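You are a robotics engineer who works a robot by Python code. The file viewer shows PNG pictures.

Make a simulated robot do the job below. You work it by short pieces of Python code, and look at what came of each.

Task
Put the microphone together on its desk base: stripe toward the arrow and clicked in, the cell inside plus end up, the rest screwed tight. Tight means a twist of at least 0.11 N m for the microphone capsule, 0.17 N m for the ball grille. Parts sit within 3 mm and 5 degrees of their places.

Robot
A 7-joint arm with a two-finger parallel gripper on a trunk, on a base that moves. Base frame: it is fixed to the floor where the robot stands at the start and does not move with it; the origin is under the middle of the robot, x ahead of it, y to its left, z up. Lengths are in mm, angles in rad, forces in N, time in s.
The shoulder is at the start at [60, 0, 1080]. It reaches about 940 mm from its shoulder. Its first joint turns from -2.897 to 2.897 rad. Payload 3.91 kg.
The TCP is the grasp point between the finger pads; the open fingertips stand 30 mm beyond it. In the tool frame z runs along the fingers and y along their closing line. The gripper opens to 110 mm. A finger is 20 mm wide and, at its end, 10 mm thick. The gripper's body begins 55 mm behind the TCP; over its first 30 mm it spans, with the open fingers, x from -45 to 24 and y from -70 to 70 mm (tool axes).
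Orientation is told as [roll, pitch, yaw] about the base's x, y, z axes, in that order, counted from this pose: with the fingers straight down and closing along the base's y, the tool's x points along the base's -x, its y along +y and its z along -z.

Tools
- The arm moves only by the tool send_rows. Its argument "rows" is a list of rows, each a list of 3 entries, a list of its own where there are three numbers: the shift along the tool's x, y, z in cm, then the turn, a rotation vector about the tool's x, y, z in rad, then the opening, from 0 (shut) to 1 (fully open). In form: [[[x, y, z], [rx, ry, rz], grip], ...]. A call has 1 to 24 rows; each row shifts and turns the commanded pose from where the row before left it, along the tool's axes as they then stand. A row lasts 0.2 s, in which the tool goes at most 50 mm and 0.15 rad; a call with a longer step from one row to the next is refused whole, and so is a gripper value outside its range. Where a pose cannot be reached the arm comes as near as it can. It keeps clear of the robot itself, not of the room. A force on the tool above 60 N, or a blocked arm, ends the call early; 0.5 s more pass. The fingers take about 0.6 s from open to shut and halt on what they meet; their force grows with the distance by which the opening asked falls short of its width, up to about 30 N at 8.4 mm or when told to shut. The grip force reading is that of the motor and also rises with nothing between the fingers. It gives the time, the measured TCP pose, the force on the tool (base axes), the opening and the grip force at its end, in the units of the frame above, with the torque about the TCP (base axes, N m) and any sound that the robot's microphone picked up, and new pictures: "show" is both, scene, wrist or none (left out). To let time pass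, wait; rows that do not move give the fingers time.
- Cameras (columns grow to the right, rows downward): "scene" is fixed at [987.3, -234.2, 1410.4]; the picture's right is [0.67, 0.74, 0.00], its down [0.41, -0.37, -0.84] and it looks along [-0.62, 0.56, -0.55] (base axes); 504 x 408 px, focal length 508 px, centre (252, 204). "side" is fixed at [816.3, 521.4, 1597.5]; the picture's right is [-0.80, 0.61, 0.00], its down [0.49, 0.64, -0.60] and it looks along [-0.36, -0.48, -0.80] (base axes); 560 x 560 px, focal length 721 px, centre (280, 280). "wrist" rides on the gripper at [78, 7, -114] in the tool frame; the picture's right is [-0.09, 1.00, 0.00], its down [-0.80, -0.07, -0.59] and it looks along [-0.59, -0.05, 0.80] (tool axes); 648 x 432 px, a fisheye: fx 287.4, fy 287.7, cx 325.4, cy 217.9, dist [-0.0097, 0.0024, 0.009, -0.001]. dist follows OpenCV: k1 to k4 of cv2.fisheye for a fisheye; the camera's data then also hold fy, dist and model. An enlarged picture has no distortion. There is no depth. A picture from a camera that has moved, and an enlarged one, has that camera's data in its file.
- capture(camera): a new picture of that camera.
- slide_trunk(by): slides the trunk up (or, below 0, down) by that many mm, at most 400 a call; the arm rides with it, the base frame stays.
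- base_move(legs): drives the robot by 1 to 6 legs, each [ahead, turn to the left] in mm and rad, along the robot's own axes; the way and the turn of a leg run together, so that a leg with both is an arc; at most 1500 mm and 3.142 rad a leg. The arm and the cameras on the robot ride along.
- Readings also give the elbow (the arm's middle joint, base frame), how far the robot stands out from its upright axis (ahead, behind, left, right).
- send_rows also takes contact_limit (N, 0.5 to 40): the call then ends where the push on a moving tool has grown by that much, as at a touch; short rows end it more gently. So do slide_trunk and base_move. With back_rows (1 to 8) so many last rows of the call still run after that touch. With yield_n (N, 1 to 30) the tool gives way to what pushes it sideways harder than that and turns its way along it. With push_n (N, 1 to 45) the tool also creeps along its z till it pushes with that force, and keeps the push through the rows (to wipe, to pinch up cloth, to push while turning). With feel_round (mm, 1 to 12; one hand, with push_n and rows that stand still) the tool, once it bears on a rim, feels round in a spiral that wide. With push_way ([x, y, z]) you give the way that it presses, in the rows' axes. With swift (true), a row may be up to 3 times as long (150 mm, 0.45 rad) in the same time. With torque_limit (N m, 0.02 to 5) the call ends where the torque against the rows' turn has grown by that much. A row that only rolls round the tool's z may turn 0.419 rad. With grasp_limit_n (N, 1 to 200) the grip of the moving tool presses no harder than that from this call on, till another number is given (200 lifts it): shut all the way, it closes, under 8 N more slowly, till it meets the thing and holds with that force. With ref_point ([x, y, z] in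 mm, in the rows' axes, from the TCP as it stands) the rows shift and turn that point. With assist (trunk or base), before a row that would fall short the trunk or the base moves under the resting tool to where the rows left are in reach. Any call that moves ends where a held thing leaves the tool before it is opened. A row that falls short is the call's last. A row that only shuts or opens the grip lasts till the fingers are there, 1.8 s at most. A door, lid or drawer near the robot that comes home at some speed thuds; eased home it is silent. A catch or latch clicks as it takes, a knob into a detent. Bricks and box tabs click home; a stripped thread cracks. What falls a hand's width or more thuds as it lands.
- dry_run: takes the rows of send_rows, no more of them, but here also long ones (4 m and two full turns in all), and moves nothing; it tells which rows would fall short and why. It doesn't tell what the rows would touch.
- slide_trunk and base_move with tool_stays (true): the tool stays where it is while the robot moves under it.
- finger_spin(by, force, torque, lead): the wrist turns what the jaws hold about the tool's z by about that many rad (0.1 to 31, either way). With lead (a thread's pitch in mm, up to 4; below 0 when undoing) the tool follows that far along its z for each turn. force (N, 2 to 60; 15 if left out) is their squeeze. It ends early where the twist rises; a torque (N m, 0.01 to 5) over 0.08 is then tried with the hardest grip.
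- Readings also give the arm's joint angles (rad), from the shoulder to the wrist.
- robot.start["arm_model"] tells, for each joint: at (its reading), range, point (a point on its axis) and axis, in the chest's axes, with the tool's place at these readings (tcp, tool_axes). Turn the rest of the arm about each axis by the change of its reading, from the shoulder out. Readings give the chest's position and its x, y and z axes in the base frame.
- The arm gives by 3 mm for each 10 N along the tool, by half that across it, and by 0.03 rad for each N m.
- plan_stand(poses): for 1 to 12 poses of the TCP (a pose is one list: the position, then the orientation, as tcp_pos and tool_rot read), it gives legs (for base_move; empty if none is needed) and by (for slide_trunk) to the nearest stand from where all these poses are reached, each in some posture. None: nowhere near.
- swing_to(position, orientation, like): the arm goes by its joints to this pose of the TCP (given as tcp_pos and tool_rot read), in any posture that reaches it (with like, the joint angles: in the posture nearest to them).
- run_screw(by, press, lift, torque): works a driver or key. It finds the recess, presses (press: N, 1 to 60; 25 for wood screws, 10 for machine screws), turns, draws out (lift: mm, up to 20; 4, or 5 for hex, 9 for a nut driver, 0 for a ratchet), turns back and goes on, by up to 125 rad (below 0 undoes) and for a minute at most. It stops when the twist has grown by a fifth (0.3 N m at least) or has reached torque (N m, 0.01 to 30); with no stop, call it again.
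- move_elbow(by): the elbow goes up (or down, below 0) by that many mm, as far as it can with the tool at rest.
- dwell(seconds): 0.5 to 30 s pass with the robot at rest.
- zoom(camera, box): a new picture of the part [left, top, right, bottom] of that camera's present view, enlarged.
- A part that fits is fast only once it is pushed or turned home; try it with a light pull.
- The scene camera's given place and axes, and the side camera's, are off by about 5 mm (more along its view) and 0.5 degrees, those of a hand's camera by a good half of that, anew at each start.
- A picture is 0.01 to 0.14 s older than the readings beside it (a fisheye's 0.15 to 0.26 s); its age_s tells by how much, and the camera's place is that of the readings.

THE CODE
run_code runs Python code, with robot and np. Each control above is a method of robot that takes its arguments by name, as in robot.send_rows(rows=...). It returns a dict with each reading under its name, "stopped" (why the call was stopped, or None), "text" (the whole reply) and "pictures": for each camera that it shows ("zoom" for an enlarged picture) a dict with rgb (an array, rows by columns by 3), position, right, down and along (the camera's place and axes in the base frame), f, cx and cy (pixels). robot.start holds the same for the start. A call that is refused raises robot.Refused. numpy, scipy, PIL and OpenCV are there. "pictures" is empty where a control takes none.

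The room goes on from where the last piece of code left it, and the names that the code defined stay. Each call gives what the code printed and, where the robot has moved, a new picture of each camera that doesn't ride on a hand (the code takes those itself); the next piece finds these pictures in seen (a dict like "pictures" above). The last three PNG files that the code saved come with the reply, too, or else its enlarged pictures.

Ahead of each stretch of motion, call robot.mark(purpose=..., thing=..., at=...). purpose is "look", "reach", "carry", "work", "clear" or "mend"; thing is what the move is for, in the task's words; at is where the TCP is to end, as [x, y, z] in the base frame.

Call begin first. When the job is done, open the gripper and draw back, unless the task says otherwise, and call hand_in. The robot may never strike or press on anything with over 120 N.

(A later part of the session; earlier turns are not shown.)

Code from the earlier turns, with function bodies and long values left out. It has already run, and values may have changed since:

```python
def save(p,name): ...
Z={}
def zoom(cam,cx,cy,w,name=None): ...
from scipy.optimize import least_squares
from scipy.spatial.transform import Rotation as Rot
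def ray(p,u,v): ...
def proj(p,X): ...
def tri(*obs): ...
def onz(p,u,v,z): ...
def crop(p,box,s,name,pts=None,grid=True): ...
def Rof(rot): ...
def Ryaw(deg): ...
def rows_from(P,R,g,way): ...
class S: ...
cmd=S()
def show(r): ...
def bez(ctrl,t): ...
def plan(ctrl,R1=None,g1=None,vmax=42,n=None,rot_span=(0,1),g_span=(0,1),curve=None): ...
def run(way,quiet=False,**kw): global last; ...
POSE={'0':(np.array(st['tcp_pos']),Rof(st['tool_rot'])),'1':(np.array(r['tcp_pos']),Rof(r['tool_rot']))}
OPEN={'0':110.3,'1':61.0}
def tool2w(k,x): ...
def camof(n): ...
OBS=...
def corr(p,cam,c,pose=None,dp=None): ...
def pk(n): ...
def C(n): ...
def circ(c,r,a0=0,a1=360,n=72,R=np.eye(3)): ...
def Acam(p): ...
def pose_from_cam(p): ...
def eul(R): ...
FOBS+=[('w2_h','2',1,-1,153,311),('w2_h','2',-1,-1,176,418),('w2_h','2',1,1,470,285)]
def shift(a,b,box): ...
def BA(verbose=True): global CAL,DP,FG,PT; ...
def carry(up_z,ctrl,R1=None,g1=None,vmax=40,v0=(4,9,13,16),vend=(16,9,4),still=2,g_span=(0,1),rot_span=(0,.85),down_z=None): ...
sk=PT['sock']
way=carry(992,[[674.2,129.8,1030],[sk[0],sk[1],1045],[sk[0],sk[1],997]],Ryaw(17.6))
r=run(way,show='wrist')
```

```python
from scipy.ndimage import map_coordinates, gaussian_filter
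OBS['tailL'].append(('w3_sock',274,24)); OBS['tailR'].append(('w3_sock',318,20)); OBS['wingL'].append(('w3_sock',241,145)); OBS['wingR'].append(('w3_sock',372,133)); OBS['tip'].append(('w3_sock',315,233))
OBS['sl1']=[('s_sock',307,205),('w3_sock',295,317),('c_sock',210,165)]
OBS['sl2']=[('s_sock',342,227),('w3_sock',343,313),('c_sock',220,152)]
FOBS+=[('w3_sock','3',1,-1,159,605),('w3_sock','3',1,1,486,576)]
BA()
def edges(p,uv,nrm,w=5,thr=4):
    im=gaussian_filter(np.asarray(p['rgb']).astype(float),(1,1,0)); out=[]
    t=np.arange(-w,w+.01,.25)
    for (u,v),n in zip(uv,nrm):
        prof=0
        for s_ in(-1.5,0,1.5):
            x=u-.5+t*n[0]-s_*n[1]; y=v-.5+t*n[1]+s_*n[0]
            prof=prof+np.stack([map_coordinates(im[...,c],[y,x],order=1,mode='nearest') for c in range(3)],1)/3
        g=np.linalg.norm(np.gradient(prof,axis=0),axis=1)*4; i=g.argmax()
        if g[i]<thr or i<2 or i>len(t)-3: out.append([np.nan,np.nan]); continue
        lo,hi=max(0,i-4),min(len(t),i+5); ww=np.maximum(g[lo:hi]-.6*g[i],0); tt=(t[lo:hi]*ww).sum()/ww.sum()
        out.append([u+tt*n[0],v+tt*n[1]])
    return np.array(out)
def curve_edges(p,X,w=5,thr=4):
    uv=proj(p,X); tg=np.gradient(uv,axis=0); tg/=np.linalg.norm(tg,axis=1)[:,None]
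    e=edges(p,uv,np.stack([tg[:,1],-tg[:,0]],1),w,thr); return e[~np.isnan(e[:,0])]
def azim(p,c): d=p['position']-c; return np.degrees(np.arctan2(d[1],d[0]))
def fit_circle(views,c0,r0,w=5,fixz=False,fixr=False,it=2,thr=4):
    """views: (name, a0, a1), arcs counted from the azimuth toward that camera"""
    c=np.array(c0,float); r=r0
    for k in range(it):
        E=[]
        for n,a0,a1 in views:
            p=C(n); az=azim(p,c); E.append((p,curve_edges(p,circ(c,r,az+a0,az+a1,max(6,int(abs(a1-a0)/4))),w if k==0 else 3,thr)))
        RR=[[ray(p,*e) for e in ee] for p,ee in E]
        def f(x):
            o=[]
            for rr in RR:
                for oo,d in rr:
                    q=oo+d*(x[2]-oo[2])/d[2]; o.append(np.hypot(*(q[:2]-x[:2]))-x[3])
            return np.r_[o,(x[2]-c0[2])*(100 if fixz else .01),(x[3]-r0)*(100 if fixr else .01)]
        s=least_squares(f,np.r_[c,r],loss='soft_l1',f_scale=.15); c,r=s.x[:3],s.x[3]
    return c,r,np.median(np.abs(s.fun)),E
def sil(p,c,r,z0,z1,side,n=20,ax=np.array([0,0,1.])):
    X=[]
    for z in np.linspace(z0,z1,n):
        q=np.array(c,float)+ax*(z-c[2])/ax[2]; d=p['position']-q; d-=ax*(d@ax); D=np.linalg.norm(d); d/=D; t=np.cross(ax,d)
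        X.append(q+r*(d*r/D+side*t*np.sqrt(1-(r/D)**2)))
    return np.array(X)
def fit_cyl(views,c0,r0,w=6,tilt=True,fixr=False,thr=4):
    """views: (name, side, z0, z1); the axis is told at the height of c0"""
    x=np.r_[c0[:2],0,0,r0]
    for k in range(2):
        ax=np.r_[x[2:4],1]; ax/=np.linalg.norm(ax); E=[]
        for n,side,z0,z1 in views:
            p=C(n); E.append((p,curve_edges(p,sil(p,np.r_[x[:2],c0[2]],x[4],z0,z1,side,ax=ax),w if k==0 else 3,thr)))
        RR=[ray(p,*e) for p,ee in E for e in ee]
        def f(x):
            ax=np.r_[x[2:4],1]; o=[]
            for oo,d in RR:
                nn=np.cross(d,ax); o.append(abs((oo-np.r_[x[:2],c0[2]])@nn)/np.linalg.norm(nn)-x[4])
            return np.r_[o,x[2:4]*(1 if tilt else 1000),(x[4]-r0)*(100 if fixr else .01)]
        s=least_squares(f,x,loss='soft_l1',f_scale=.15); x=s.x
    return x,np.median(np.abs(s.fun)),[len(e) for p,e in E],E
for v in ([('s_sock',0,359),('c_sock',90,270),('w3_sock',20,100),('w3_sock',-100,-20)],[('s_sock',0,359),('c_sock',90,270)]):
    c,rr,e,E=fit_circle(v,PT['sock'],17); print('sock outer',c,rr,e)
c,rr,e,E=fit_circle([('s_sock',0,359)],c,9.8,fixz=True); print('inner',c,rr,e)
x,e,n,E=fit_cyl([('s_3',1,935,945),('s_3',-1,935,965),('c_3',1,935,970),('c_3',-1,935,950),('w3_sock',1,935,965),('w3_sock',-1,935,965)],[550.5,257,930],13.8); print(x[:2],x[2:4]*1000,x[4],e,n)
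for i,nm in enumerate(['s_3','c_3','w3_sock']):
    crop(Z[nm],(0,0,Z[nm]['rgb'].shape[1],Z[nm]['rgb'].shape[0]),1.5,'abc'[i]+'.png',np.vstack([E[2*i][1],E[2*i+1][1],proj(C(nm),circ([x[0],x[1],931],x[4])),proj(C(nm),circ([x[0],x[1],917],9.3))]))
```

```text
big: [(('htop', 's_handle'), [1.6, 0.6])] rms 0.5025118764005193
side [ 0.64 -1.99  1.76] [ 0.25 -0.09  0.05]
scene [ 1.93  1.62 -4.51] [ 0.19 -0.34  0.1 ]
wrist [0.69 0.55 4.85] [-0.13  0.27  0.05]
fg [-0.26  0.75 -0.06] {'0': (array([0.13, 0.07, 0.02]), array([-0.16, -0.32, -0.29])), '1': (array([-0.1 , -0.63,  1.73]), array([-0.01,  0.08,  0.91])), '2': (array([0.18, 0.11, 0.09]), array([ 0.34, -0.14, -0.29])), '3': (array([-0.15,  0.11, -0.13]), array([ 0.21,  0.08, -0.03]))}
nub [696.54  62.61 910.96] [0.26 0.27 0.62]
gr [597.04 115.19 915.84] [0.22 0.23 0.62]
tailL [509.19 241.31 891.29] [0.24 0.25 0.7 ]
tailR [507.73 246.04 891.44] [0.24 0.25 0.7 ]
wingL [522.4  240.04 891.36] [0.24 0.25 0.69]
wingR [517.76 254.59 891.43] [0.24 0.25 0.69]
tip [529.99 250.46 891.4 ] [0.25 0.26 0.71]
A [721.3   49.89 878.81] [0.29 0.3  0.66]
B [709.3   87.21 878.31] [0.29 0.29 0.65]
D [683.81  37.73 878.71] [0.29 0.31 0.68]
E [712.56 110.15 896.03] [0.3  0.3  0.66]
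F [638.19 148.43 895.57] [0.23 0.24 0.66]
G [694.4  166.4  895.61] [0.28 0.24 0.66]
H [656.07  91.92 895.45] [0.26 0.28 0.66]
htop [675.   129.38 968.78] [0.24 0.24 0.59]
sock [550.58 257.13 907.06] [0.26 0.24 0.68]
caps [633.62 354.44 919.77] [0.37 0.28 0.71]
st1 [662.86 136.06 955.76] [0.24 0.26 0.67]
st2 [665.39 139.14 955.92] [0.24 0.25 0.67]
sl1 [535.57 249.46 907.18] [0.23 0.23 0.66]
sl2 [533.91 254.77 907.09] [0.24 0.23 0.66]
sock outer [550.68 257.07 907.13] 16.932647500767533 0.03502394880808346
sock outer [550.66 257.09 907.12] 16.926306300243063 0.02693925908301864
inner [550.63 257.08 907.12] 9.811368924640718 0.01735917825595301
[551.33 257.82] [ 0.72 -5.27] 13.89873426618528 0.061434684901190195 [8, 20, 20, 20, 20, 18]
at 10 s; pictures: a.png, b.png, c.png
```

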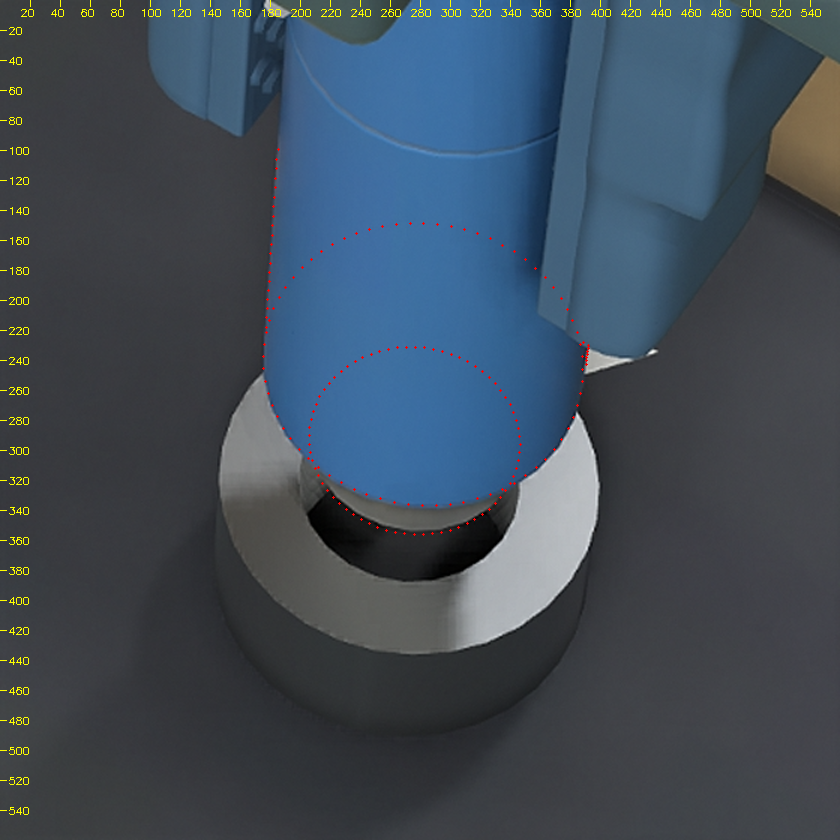

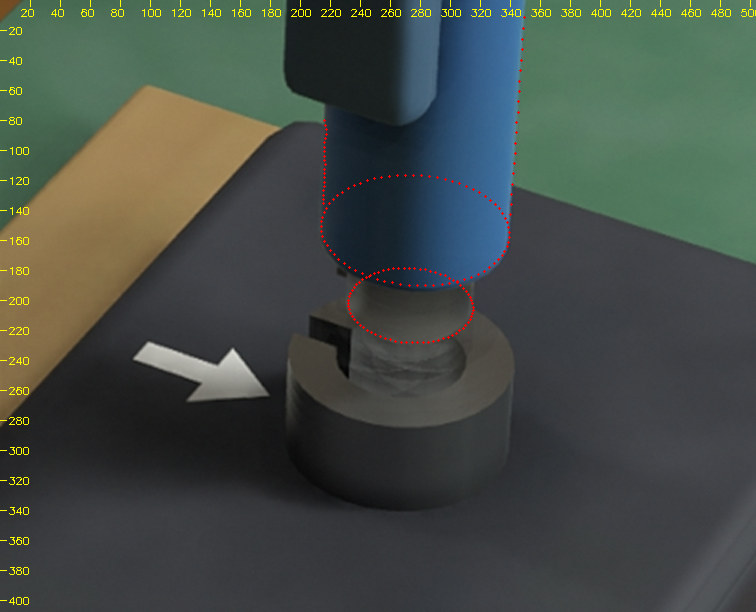

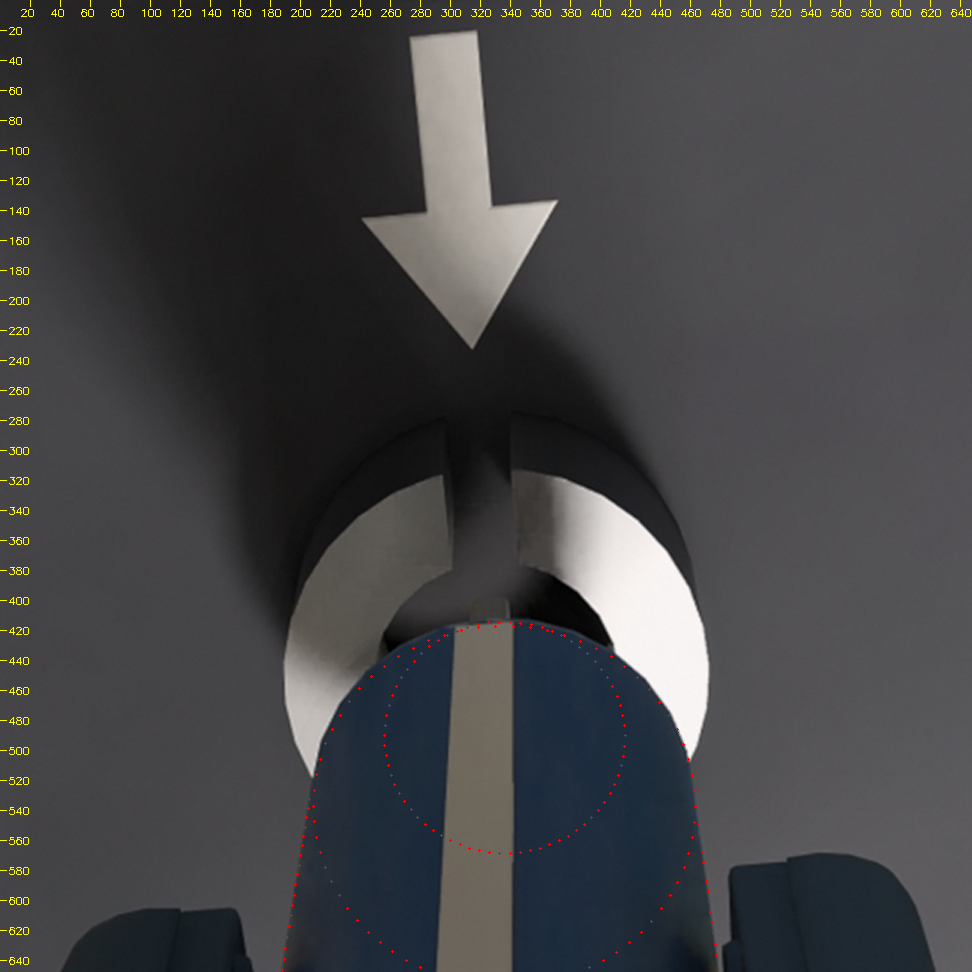

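```python
SK=np.array([550.67,257.08,907.12])
c,rr,e,E=fit_circle([('s_3',-85,70),('c_3',-70,85),('w3_sock',-75,75)],[551.2,257.7,930.7],13.8); print(c,rr,e)
d=SK[:2]-c[:2]; print(d)
robot.mark(purpose='work',thing='microphone handle into the desk base',at=[550,256.6,973])
P0=cmd.P+np.r_[d,0]
way=[(P0-[0,0,z],cmd.R,0.0) for z in (3,7,11,15,19,22,24)]
r=run(way,contact_limit=8)
```

```text
[551.16 257.7  930.1 ] 13.91070637671545 0.054013242191128796
[-0.49 -0.62]
time_s: 11.5
tcp_pos: [550.1, 255.4, 979.6]
tool_rot: [0.0, 0.002, 0.309]
force: [1.0, -0.2, -1.8]
moment: [0.03, -0.03, 0.0]
opening: 27.8
grip_force: 29.5
joint angles: [-0.508, 0.623, -0.038, 1.602, 0.028, 0.918, 0.154]
joints allow a turn about the tool's z of: [3.491, -3.84]
stopped in row 7: the force on the tool changed by as much as was asked; the commanded pose now lies on the row's line, as far along as the tool got
cmd [550.1 255.4 979.6] stopped stopped in row 7: the force on the tool changed by as much as was asked; the commanded pose now lies on the row's line, as far along as the tool got
at 12 s; pictures: scene, side
```

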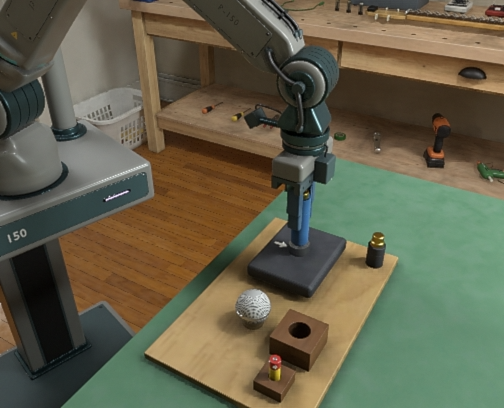

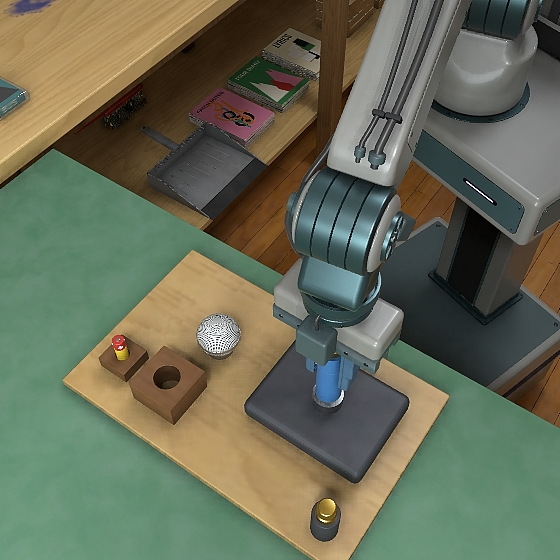

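```python
zoom('wrist',322,120,100,'w4_sock'); zoom('scene',297,238,70,'c_4'); zoom('side',329,388,70,'s_4')
P4,R4=pose_from_cam(Z['w4_sock']); print(P4,eul(R4)*1000)
c,rr,e,E=fit_circle([('s_4',-85,70),('c_4',-70,85),('w4_sock',-75,75)],[550.6,256.5,912.8],13.9); print(c,rr,e)
```

```text
[550.   257.   978.72] [  1.81   0.88 307.5 ]
[550.65 256.95 911.71] 13.816805135147742 0.06555737613109969
at 12 s; pictures: w4_sock.png, c_4.png, s_4.png
```

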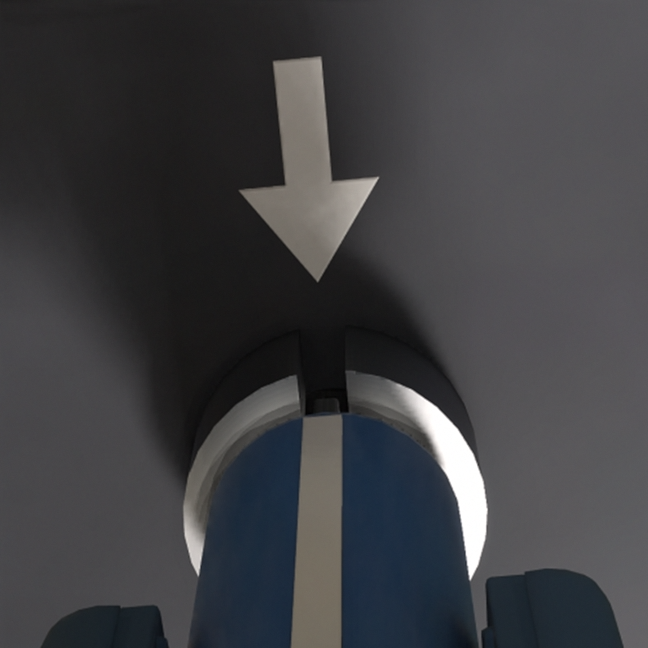

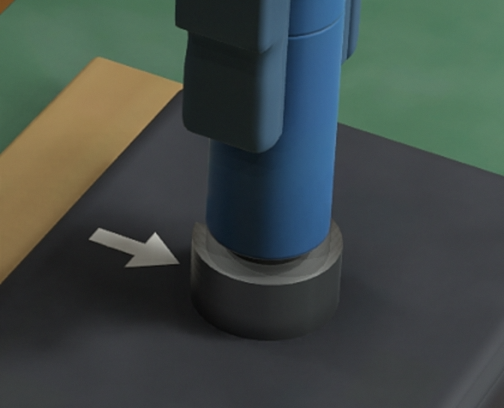

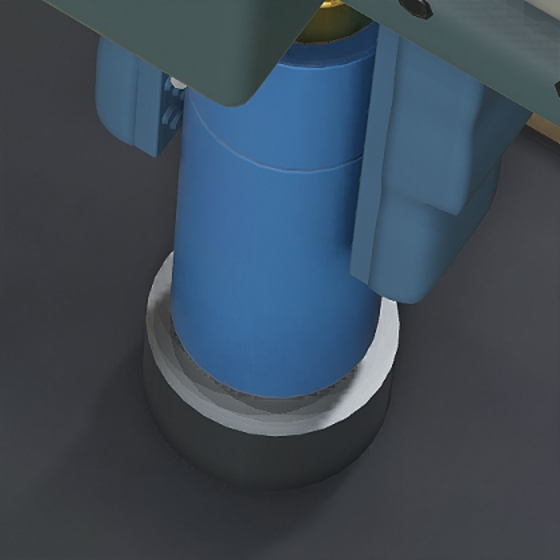

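```python
cmd.P=np.array([P0[0],P0[1],978.7]); cmd.R=Ryaw(17.6)
way=[(cmd.P-[0,0,z],cmd.R,0.0) for z in (2,4,6,8,9.5,11,11,11)]
r=run(way,contact_limit=30)
```

```text
time_s: 13.3
tcp_pos: [549.3, 256.9, 974.3]
tool_rot: [0.0, 0.001, 0.309]
force: [-0.8, -0.5, 10.8]
mean force: [-0.44, -0.68, 10.33]
moment: [-0.05, 0.09, 0.01]
opening: 27.8
grip_force: 30.2
joint angles: [-0.508, 0.632, -0.037, 1.602, 0.028, 0.908, 0.154]
joints allow a turn about the tool's z of: [3.491, -3.84]
heard: snap
cmd [549.82 256.52 967.7 ] stopped None
at 13 s; pictures: scene, side
```

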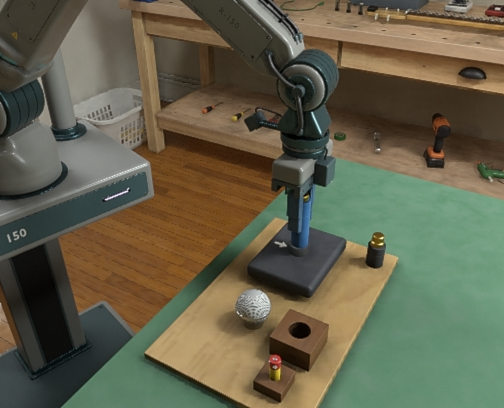

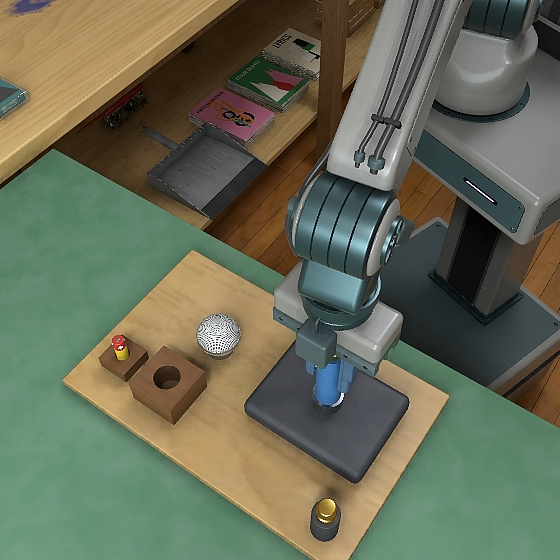

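```python
zoom('wrist',322,120,100,'w5_sock'); zoom('scene',297,238,70,'c_5'); zoom('side',329,388,70,'s_5')
P5,R5=pose_from_cam(Z['w5_sock']); print(P5,eul(R5)*1000)
c,rr,e,E=fit_circle([('s_5',-85,70),('c_5',-70,85),('w5_sock',-75,75)],[550.6,257,907.5],13.9); print(c,rr,e)
robot.mark(purpose='work',thing='microphone handle, light pull to check the click',at=[549.8,256.5,976.5])
b=np.array([P0[0],P0[1],0])
r=run([(b+[0,0,z],cmd.R,0.0) for z in (971,974,976,977,977,977)])
zoom('scene',297,238,70,'c_6')
```

```text
[550.05 257.08 973.19] [  2.24   1.16 308.07]
[550.9  257.26 907.47] 13.98207798965835 0.10635630444882338
time_s: 14.6
tcp_pos: [549.3, 256.8, 974.3]
tool_rot: [0.002, -0.003, 0.306]
force: [0.4, 1.2, -11.2]
mean force: [1.28, 1.39, -10.09]
moment: [0.06, -0.12, 0.0]
opening: 27.8
grip_force: 29.7
joint angles: [-0.506, 0.627, -0.037, 1.611, 0.028, 0.902, 0.152]
joints allow a turn about the tool's z of: [3.491, -3.84]
cmd [549.82 256.52 977.  ] stopped None
at 15 s; pictures: scene, side, c_5.png, s_5.png, c_6.png
```

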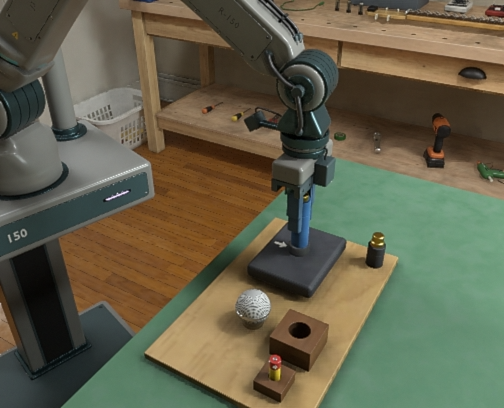

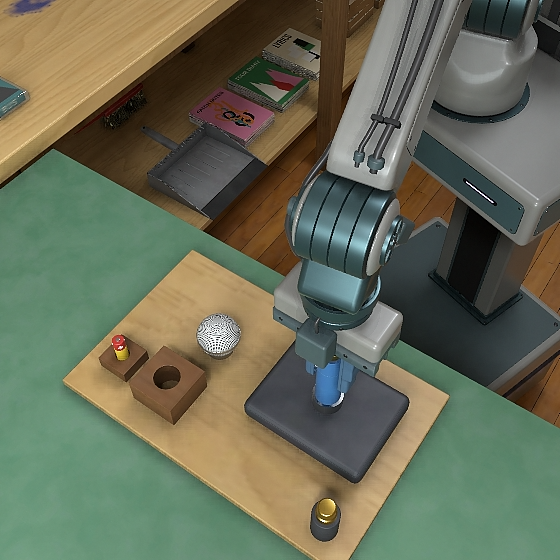

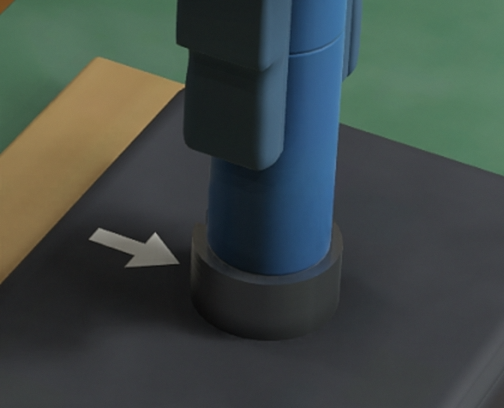

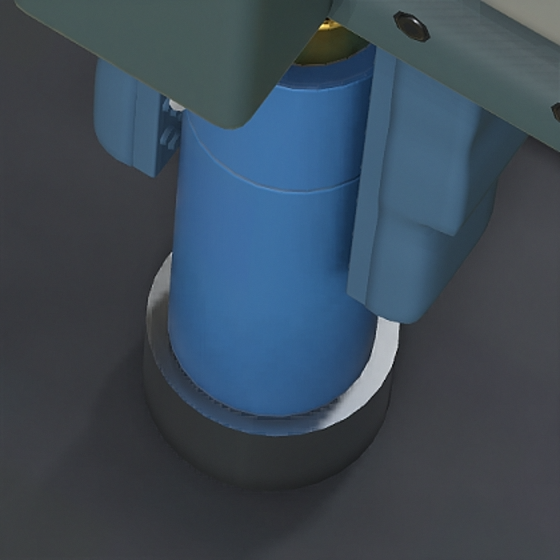

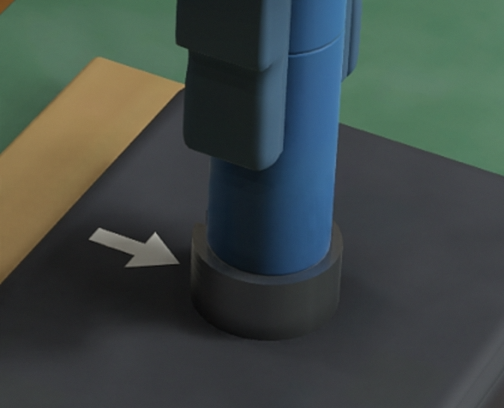

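```python
robot.mark(purpose='clear',thing='microphone handle',at=[549.8,256.5,1040])
r=run([(cmd.P,cmd.R,0.40)],quiet=True); print(r['opening'],r['force'])
nb=PT['nub']
way=carry(1038,[[cmd.P[0],cmd.P[1],1085],[nb[0],nb[1],1080],[nb[0],nb[1],960]],g1=0.30,down_z=927.5,v0=(8,16,24),vend=(20,12,6,2),g_span=(.3,.9),vmax=44)
k=next(i for i,w_ in enumerate(way) if w_[0][2]>1038)
print(len(way),k,[w_[0].round(0).tolist() for w_ in way])
robot.mark(purpose='reach',thing='cell',at=[nb[0],nb[1],927.5])
r=run(way,show='wrist'); save(r['pictures']['wrist'],'w.png')
zoom('wrist',322,160,110,'w7_cell'); zoom('scene',275,365,70,'c_7')
```

```text
43.6 [0.2, 0.4, -0.8]
17 3 [[550.0, 257.0, 985.0], [550.0, 257.0, 1001.0], [550.0, 257.0, 1025.0], [555.0, 250.0, 1052.0], [578.0, 219.0, 1064.0], [604.0, 186.0, 1065.0], [629.0, 152.0, 1060.0], [654.0, 119.0, 1048.0], [676.0, 90.0, 1026.0], [692.0, 69.0, 996.0], [696.0, 63.0, 967.0], [697.0, 63.0, 948.0], [697.0, 63.0, 936.0], [697.0, 63.0, 930.0], [697.0, 63.0, 928.0], [697.0, 63.0, 928.0], [697.0, 63.0, 928.0]]
time_s: 19.5
tcp_pos: [696.7, 62.6, 927.9]
tool_rot: [-0.001, -0.002, 0.306]
force: [-0.4, 0.0, -0.2]
mean force: [-0.04, 0.0, -0.22]
moment: [0.0, -0.03, 0.02]
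opening: 33.3
grip_force: 0.0
joint angles: [-0.127, 0.902, -0.054, 1.225, 0.051, 1.011, -0.241]
joints allow a turn about the tool's z of: [3.665, -3.316]
cmd [696.54  62.61 927.5 ] stopped None
at 20 s; pictures: scene, side, w.png, w7_cell.png, c_7.png
```

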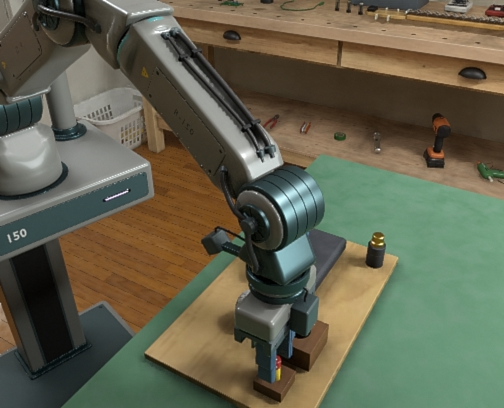

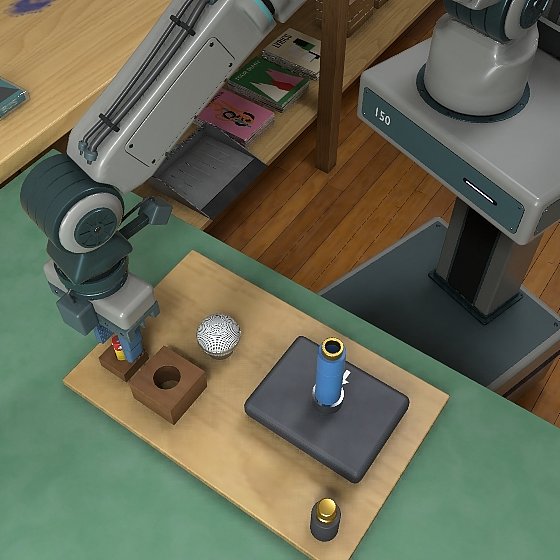

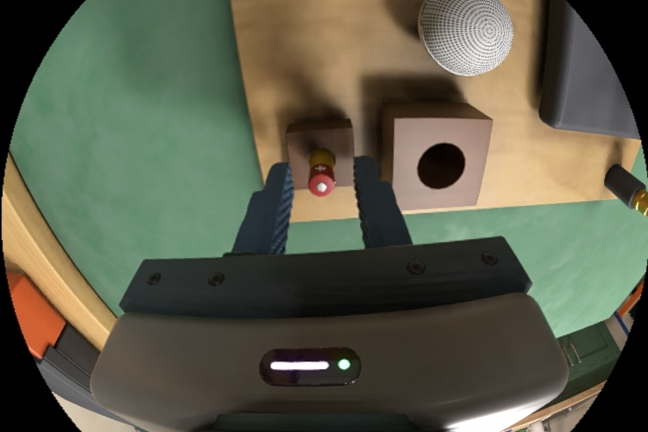

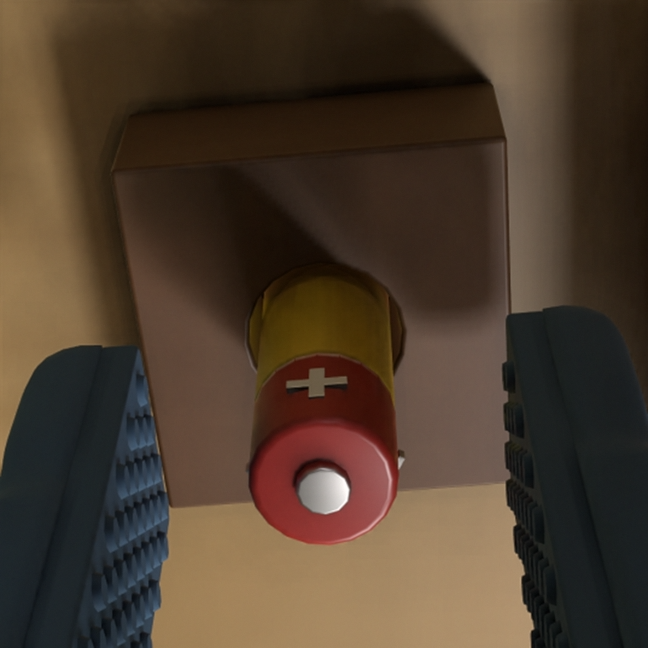

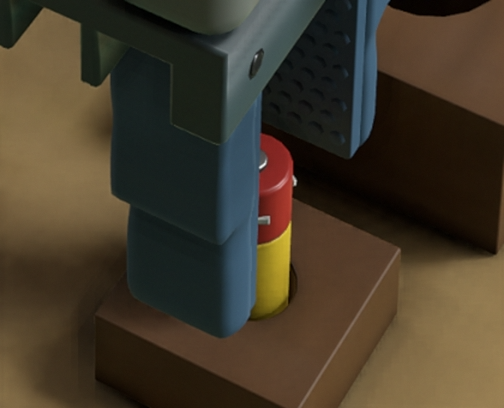

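```python
POSE['7']=pose_from_cam(Z['w7_cell']); OPEN['7']=33.2; print(POSE['7'][0],eul(POSE['7'][1])*1000)
OBS['nub'].append(('w7_cell',324,491)); OBS['A'].append(('w7_cell',170,508)); OBS['D'].append(('w7_cell',112,172))
FOBS+=[('w7_cell','7',1,-1,139,346),('w7_cell','7',1,1,507,314)]
BA()
P7,R7=POSE['7']; print('cell in tool',R7.T@(PT['nub']-P7-DP['7'][:3]))
zoom('side',331,375,90,'s_7')
c,rr,e,E=fit_circle([('s_7',95,265)],[550.6,257.1,1001.7],11,fixz=True); print(c,rr,e)
x,e,n,E=fit_cyl([('s_7',1,915,985),('s_7',-1,915,985)],[550.6,257,950],13.9); print(x[:2],x[2:4]*1000,x[4],e,n)
crop(Z['s_7'],(180,20,420,520),2,'a.png',proj(C('s_7'),np.vstack([circ([550.6,257.1,1001.7],11),circ([550.6,257.1,1001.7],7.8),circ([550.6,257.1,907.5],13.9)])))
```

```text
[695.32  62.97 927.13] [  0.03  -1.62 308.51]
big: [(('htop', 's_handle'), [1.8, 0.5]), (('sl2', 'c_sock'), [1.5, -0.4])] rms 0.5416381050691347
side [-0.74 -2.52  2.03] [0.21 0.02 0.08]
scene [ 1.18  1.5  -4.74] [ 0.18 -0.29  0.14]
wrist [0.64 0.68 4.94] [-0.08  0.26  0.11]
fg [-0.3   0.78 -0.05] {'0': (array([0.14, 0.12, 0.03]), array([-0.09, -0.36, -0.27])), '1': (array([-0.28, -0.78,  1.49]), array([-0.04,  0.38,  0.48])), '2': (array([-0.05,  0.09, -0.01]), array([ 0.31, -0.14, -0.35])), '3': (array([-0.24,  0.13, -0.15]), array([ 0.26,  0.19, -0.07])), '7': (array([0.56, 0.1 , 0.17]), array([ 0.14, -0.19,  0.33]))}
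nub [696.18  62.51 910.62] [0.23 0.19 0.59]
gr [596.78 115.15 915.58] [0.21 0.2  0.61]
tailL [509.06 241.38 891.08] [0.24 0.24 0.69]
tailR [507.6  246.11 891.23] [0.24 0.24 0.69]
wingL [522.27 240.09 891.15] [0.23 0.24 0.68]
wingR [517.64 254.65 891.22] [0.24 0.24 0.68]
tip [529.88 250.5  891.19] [0.25 0.25 0.7 ]
A [720.93  49.65 878.34] [0.26 0.22 0.63]
B [708.98  87.06 877.93] [0.27 0.23 0.64]
D [683.34  37.63 878.19] [0.25 0.22 0.66]
E [712.28 109.99 895.71] [0.28 0.26 0.65]
F [637.98 148.37 895.29] [0.22 0.2  0.65]
G [694.23 166.28 895.35] [0.26 0.21 0.65]
H [655.77  91.83 895.13] [0.24 0.24 0.65]
htop [674.78 129.22 968.57] [0.22 0.21 0.59]
sock [550.48 257.13 906.87] [0.26 0.24 0.67]
caps [633.71 354.31 919.66] [0.35 0.28 0.7 ]
st1 [662.66 135.93 955.56] [0.22 0.23 0.67]
st2 [665.19 139.   955.71] [0.23 0.23 0.66]
sl1 [535.47 249.49 907.  ] [0.23 0.22 0.66]
sl2 [533.82 254.81 906.91] [0.23 0.22 0.65]
cell in tool [-0.09 -0.63 16.67]
[ 551.08  257.47 1001.7 ] 10.570004284672876 0.05543757259127169
[808.77 515.47] [-0.  0.] 13.900054310449926 7.263376232963252e-47 [0, 0]
at 20 s; pictures: s_7.png, a.png
```

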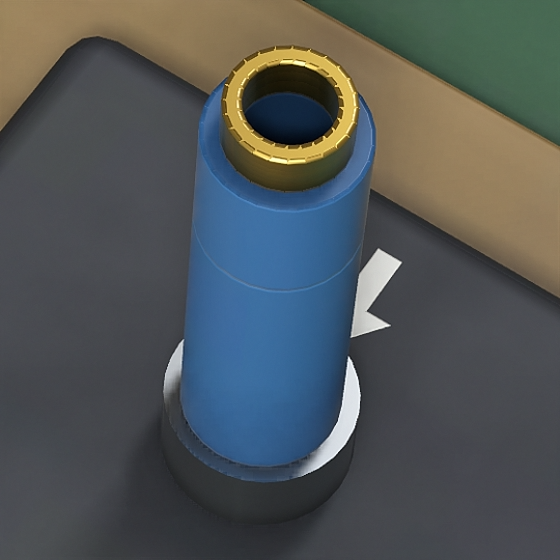

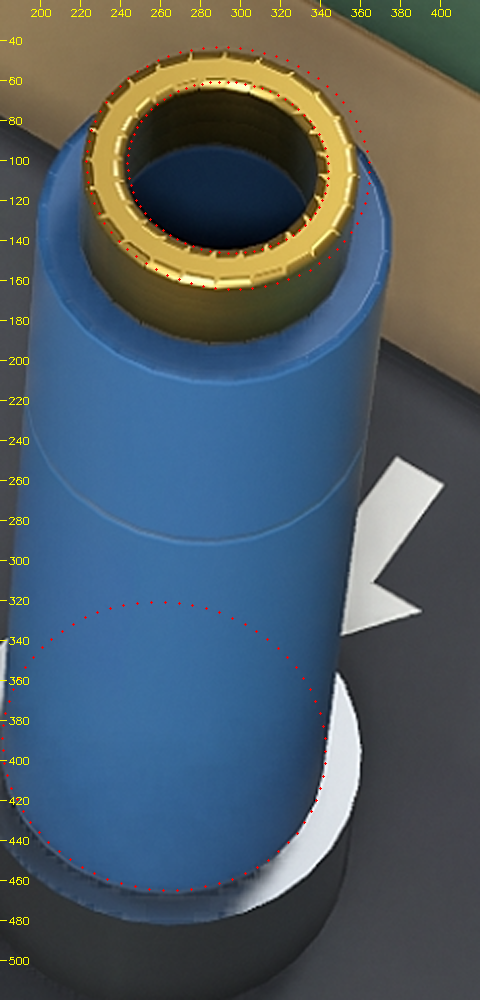

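```python
r=run([(cmd.P,cmd.R,0.0)],quiet=True); print(r['opening'],r['grip_force'],r['force'])
assert 11<r['opening']<16
robot.mark(purpose='carry',thing='cell',at=[550.6,257.2,1034])
way=carry(960,[[cmd.P[0],cmd.P[1],1080],[550.6,257.2,1160],[550.6,257.2,1076]],v0=(4,10,16,24),vend=(18,9,3),vmax=44)
print(len(way),[w_[0].round(0).tolist() for w_ in way])
r=run(way,show='wrist'); save(r['pictures']['wrist'],'w.png')
zoom('wrist',322,140,100,'w8'); zoom('scene',297,165,70,'c_8'); zoom('side',334,340,70,'s_8')
```

```text
12.4 29.6 [-0.2, 0.2, 0.6]
17 [[697.0, 63.0, 932.0], [697.0, 63.0, 942.0], [697.0, 63.0, 958.0], [695.0, 65.0, 981.0], [689.0, 72.0, 1006.0], [676.0, 90.0, 1036.0], [659.0, 113.0, 1062.0], [639.0, 139.0, 1082.0], [618.0, 168.0, 1098.0], [595.0, 197.0, 1108.0], [573.0, 227.0, 1110.0], [558.0, 247.0, 1102.0], [552.0, 256.0, 1088.0], [551.0, 257.0, 1079.0], [551.0, 257.0, 1076.0], [551.0, 257.0, 1076.0], [551.0, 257.0, 1076.0]]
time_s: 23.6
tcp_pos: [551.0, 259.0, 1076.8]
tool_rot: [-0.001, -0.002, 0.306]
force: [0.9, 0.1, -0.2]
mean force: [0.14, 0.31, -0.35]
moment: [0.02, -0.01, 0.0]
opening: 12.4
grip_force: 30.2
joint angles: [-0.49, 0.515, -0.009, 1.487, 0.002, 1.138, 0.175]
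joints allow a turn about the tool's z of: [3.491, -3.84]
cmd [ 550.6  257.2 1076. ] stopped None
at 24 s; pictures: scene, side, w8.png, c_8.png, s_8.png
```

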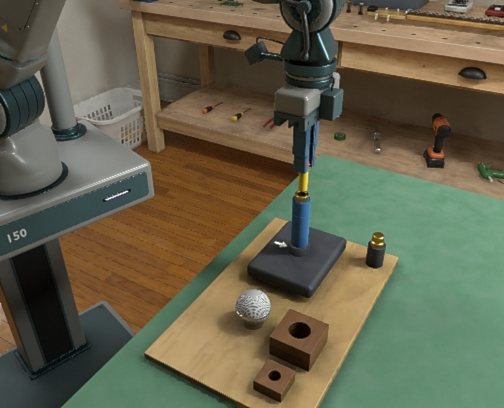

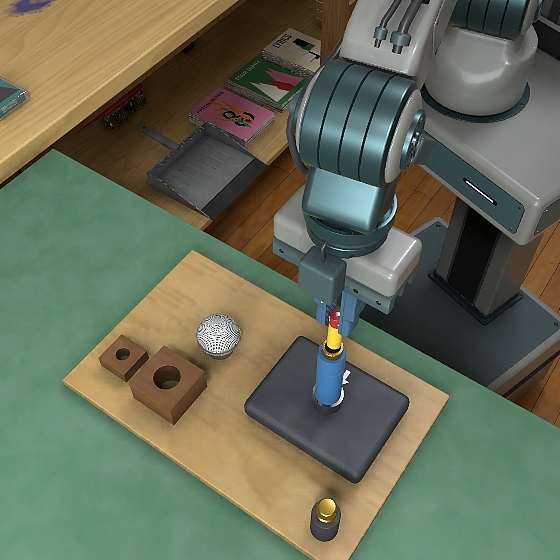

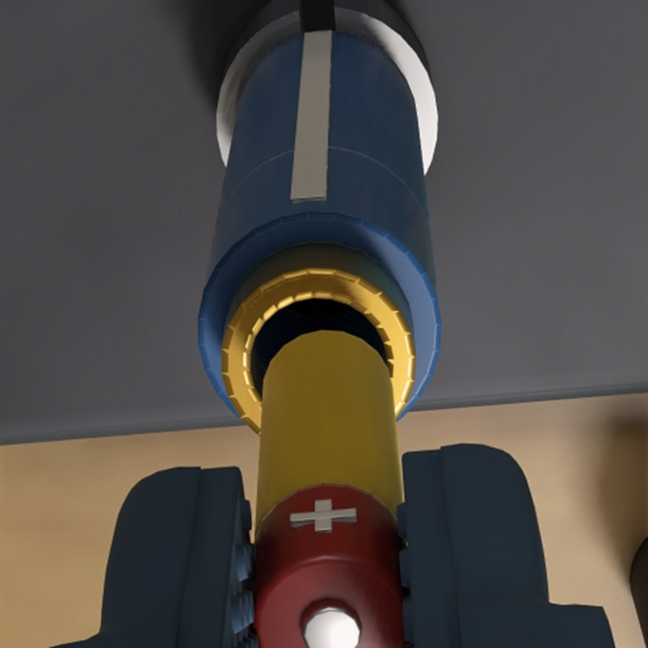

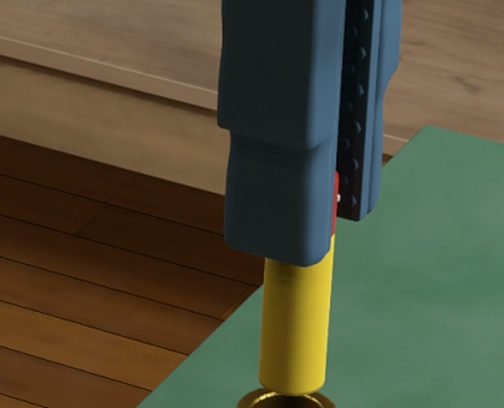

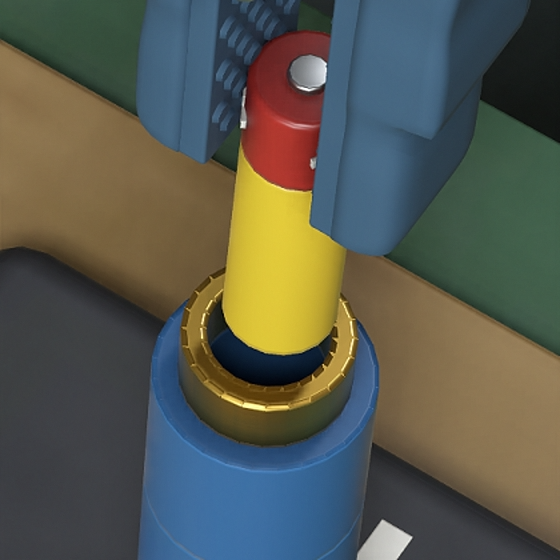

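```python
zoom('scene',302,192,70,'c_8b'); Z['w8_a']=Z['w8']
print(pose_from_cam(Z['w8'])[0])
xh,e,n,E=fit_cyl([('s_8',1,960,988),('s_8',-1,960,988),('c_8b',1,965,988),('c_8b',-1,965,988)],[551,257.3,990],13.9,tilt=False); print('handle',xh[:2],xh[4],e,n)
xc,e,n,E2=fit_cyl([('s_8',1,1012,1025),('s_8',-1,1012,1040),('c_8b',1,1012,1038),('c_8b',-1,1012,1034)],[551,258,1010],7.1,tilt=True,w=8); print('cell',xc[:2],xc[2:4]*1000,xc[4],e,n)
xc,e,n,E2=fit_cyl([('s_8',1,1012,1025),('s_8',-1,1012,1040),('c_8b',1,1012,1038),('c_8b',-1,1012,1034)],[551,258,1010],7.1,tilt=False,w=8); print('cell',xc[:2],xc[2:4]*1000,xc[4],e,n)
c,rr,e,_=fit_circle([('s_8',-80,80),('c_8b',-80,80)],[xc[0],xc[1],1009.5],7,w=6); print('cell bottom',c,rr,e)
for n_,nm in zip(['s_8','c_8b','w8_a'],'abc'):
    sh=Z[n_]['rgb'].shape
    crop(Z[n_],(120,100,460,min(sh[0],500)),2.2,nm+'.png',proj(C(n_),np.vstack([circ([xh[0],xh[1],1001.5],10.7),circ([xh[0],xh[1],1001.5],7.6),circ([xh[0],xh[1],992],13.9),circ(c,rr)])))
```

```text
[ 550.56  258.64 1075.83]
handle [550.85 256.8 ] 13.967786897597128 0.021062808378340847 [20, 20, 20, 20]
cell [550.67 257.73] [-2.78  9.71] 6.939609942832333 0.02659877247991682 [17, 20, 20, 20]
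cell [550.64 257.84] [-0.    0.02] 6.927232900161373 0.0439698084021134 [17, 20, 20, 20]
cell bottom [ 550.59  257.68 1008.77] 6.962400362528227 0.05912259271233644
at 24 s; pictures: a.png, b.png, c.png
```

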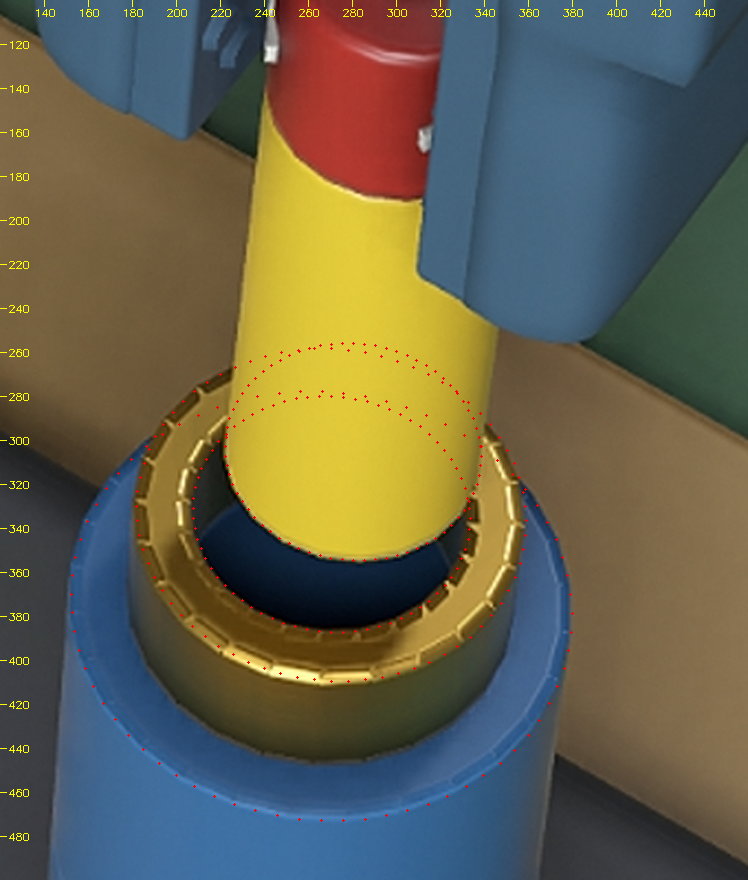

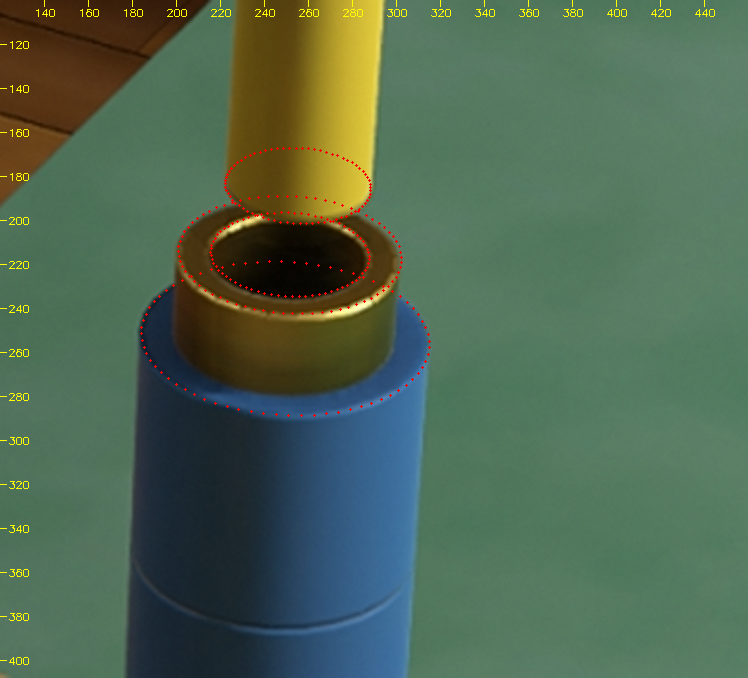

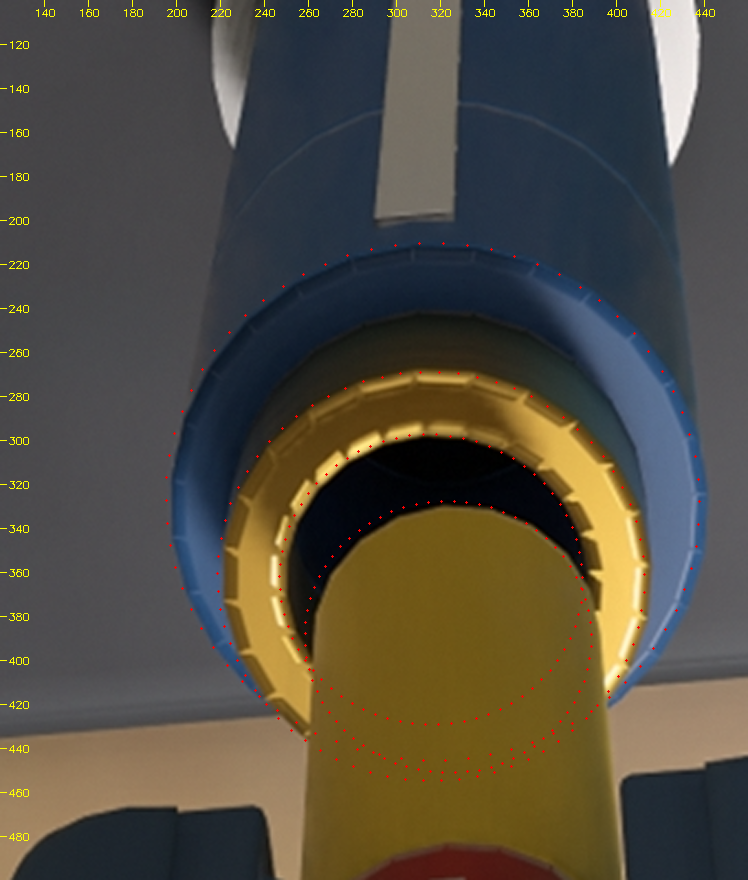

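```python
HX=xh[:2].copy()
P0=cmd.P+[0.25,-1.0,0]
way=[(P0-[0,0,z],cmd.R,0.0) for z in (2,6,10,15,20,25,30,35,39,42,43,43)]
r=run(way,contact_limit=4)
zoom('wrist',322,160,100,'w9_a'); zoom('scene',302,192,70,'c_9'); zoom('side',334,340,70,'s_9')
```

```text
time_s: 26.2
tcp_pos: [550.3, 257.0, 1034.6]
tool_rot: [0.001, -0.004, 0.307]
force: [-0.5, 0.0, 2.6]
moment: [0.02, 0.01, 0.0]
opening: 12.4
grip_force: 30.1
joint angles: [-0.487, 0.555, -0.007, 1.545, 0.002, 1.038, 0.171]
joints allow a turn about the tool's z of: [3.491, -3.84]
cmd [ 550.85  256.2  1033.  ] stopped None
at 26 s; pictures: scene, side, w9_a.png, c_9.png, s_9.png
```

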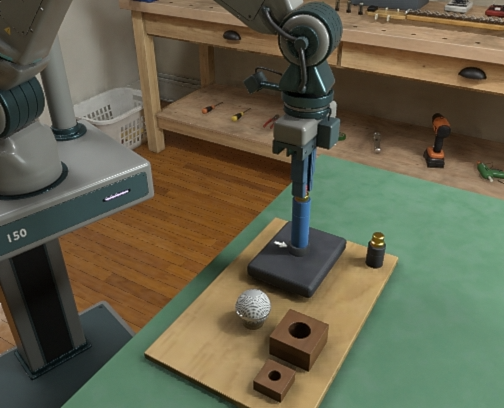

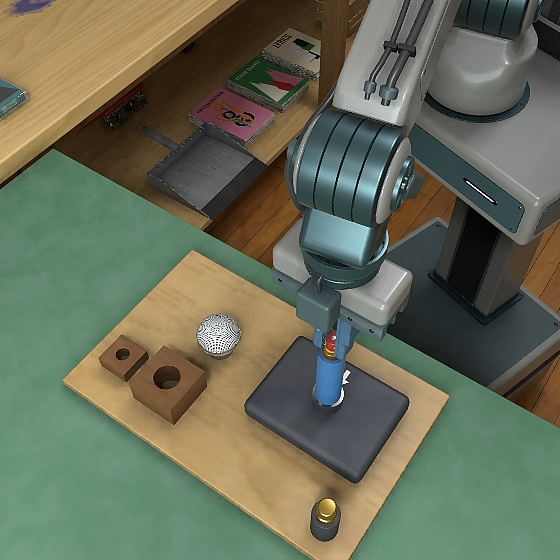

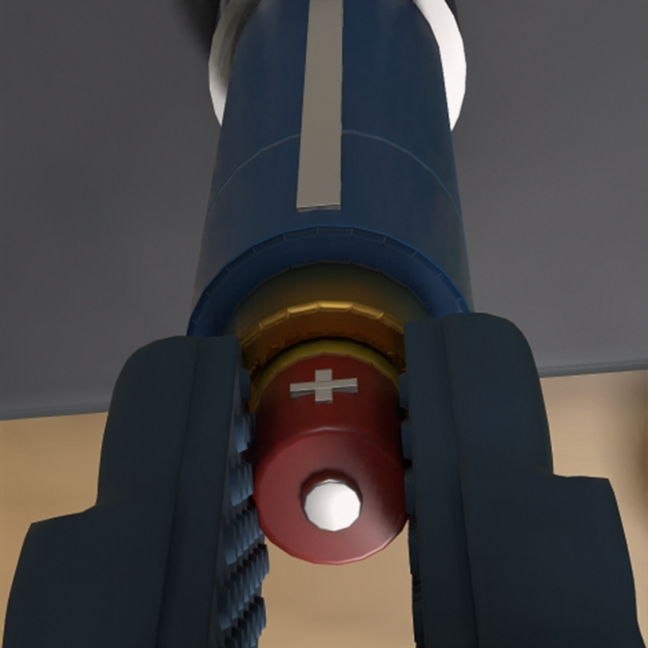

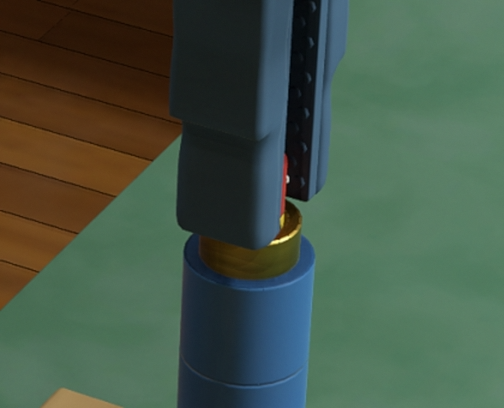

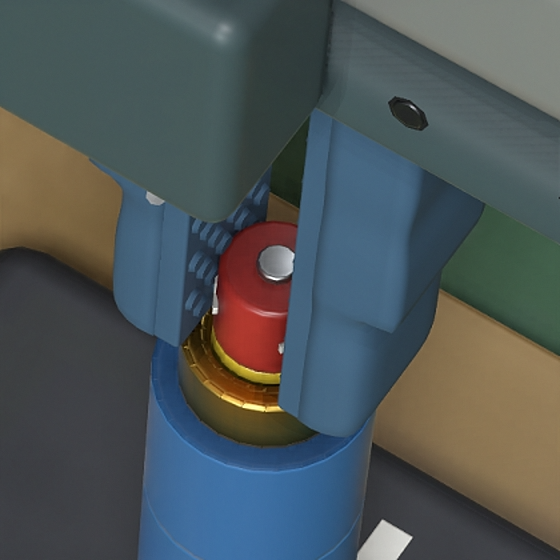

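```python
xk,e,n,E=fit_cyl([('s_caps',1,866,894),('s_caps',-1,866,894),('c_caps',1,866,894),('c_caps',-1,866,894)],[633.7,354.4,880],15,tilt=False,w=8); print('caps',xk[:2],xk[4],e,n)
c,rr,e,_=fit_circle([('s_caps',-80,80),('c_caps',-80,80)],[xk[0],xk[1],861],xk[4],w=8); print('caps bottom',c,rr,e)
for n_,nm in zip(['s_caps','c_caps'],'ab'):
    sh=Z[n_]['rgb'].shape
    crop(Z[n_],(120,50,460,min(sh[0],500)),2.2,nm+'.png',proj(C(n_),np.vstack([circ([xk[0],xk[1],861],xk[4]),circ([xk[0],xk[1],899],xk[4]),circ([xk[0],xk[1],908],11),circ([xk[0],xk[1],919],9.5)])))
g=PT['gr']
crop(Z['c_gr'],(100,40,400,380),2.4,'c.png',proj(C('c_gr'),np.vstack([circ([g[0],g[1],861],15),circ([g[0],g[1],893],24),circ([g[0],g[1],889],24)])))
```

```text
caps [633.89 354.88] 14.434777911594662 0.013439070150265131 [20, 20, 20, 19]
caps bottom [633.84 354.88 860.66] 14.219639936249711 0.07189704629640481
at 26 s; pictures: a.png, b.png, c.png
```

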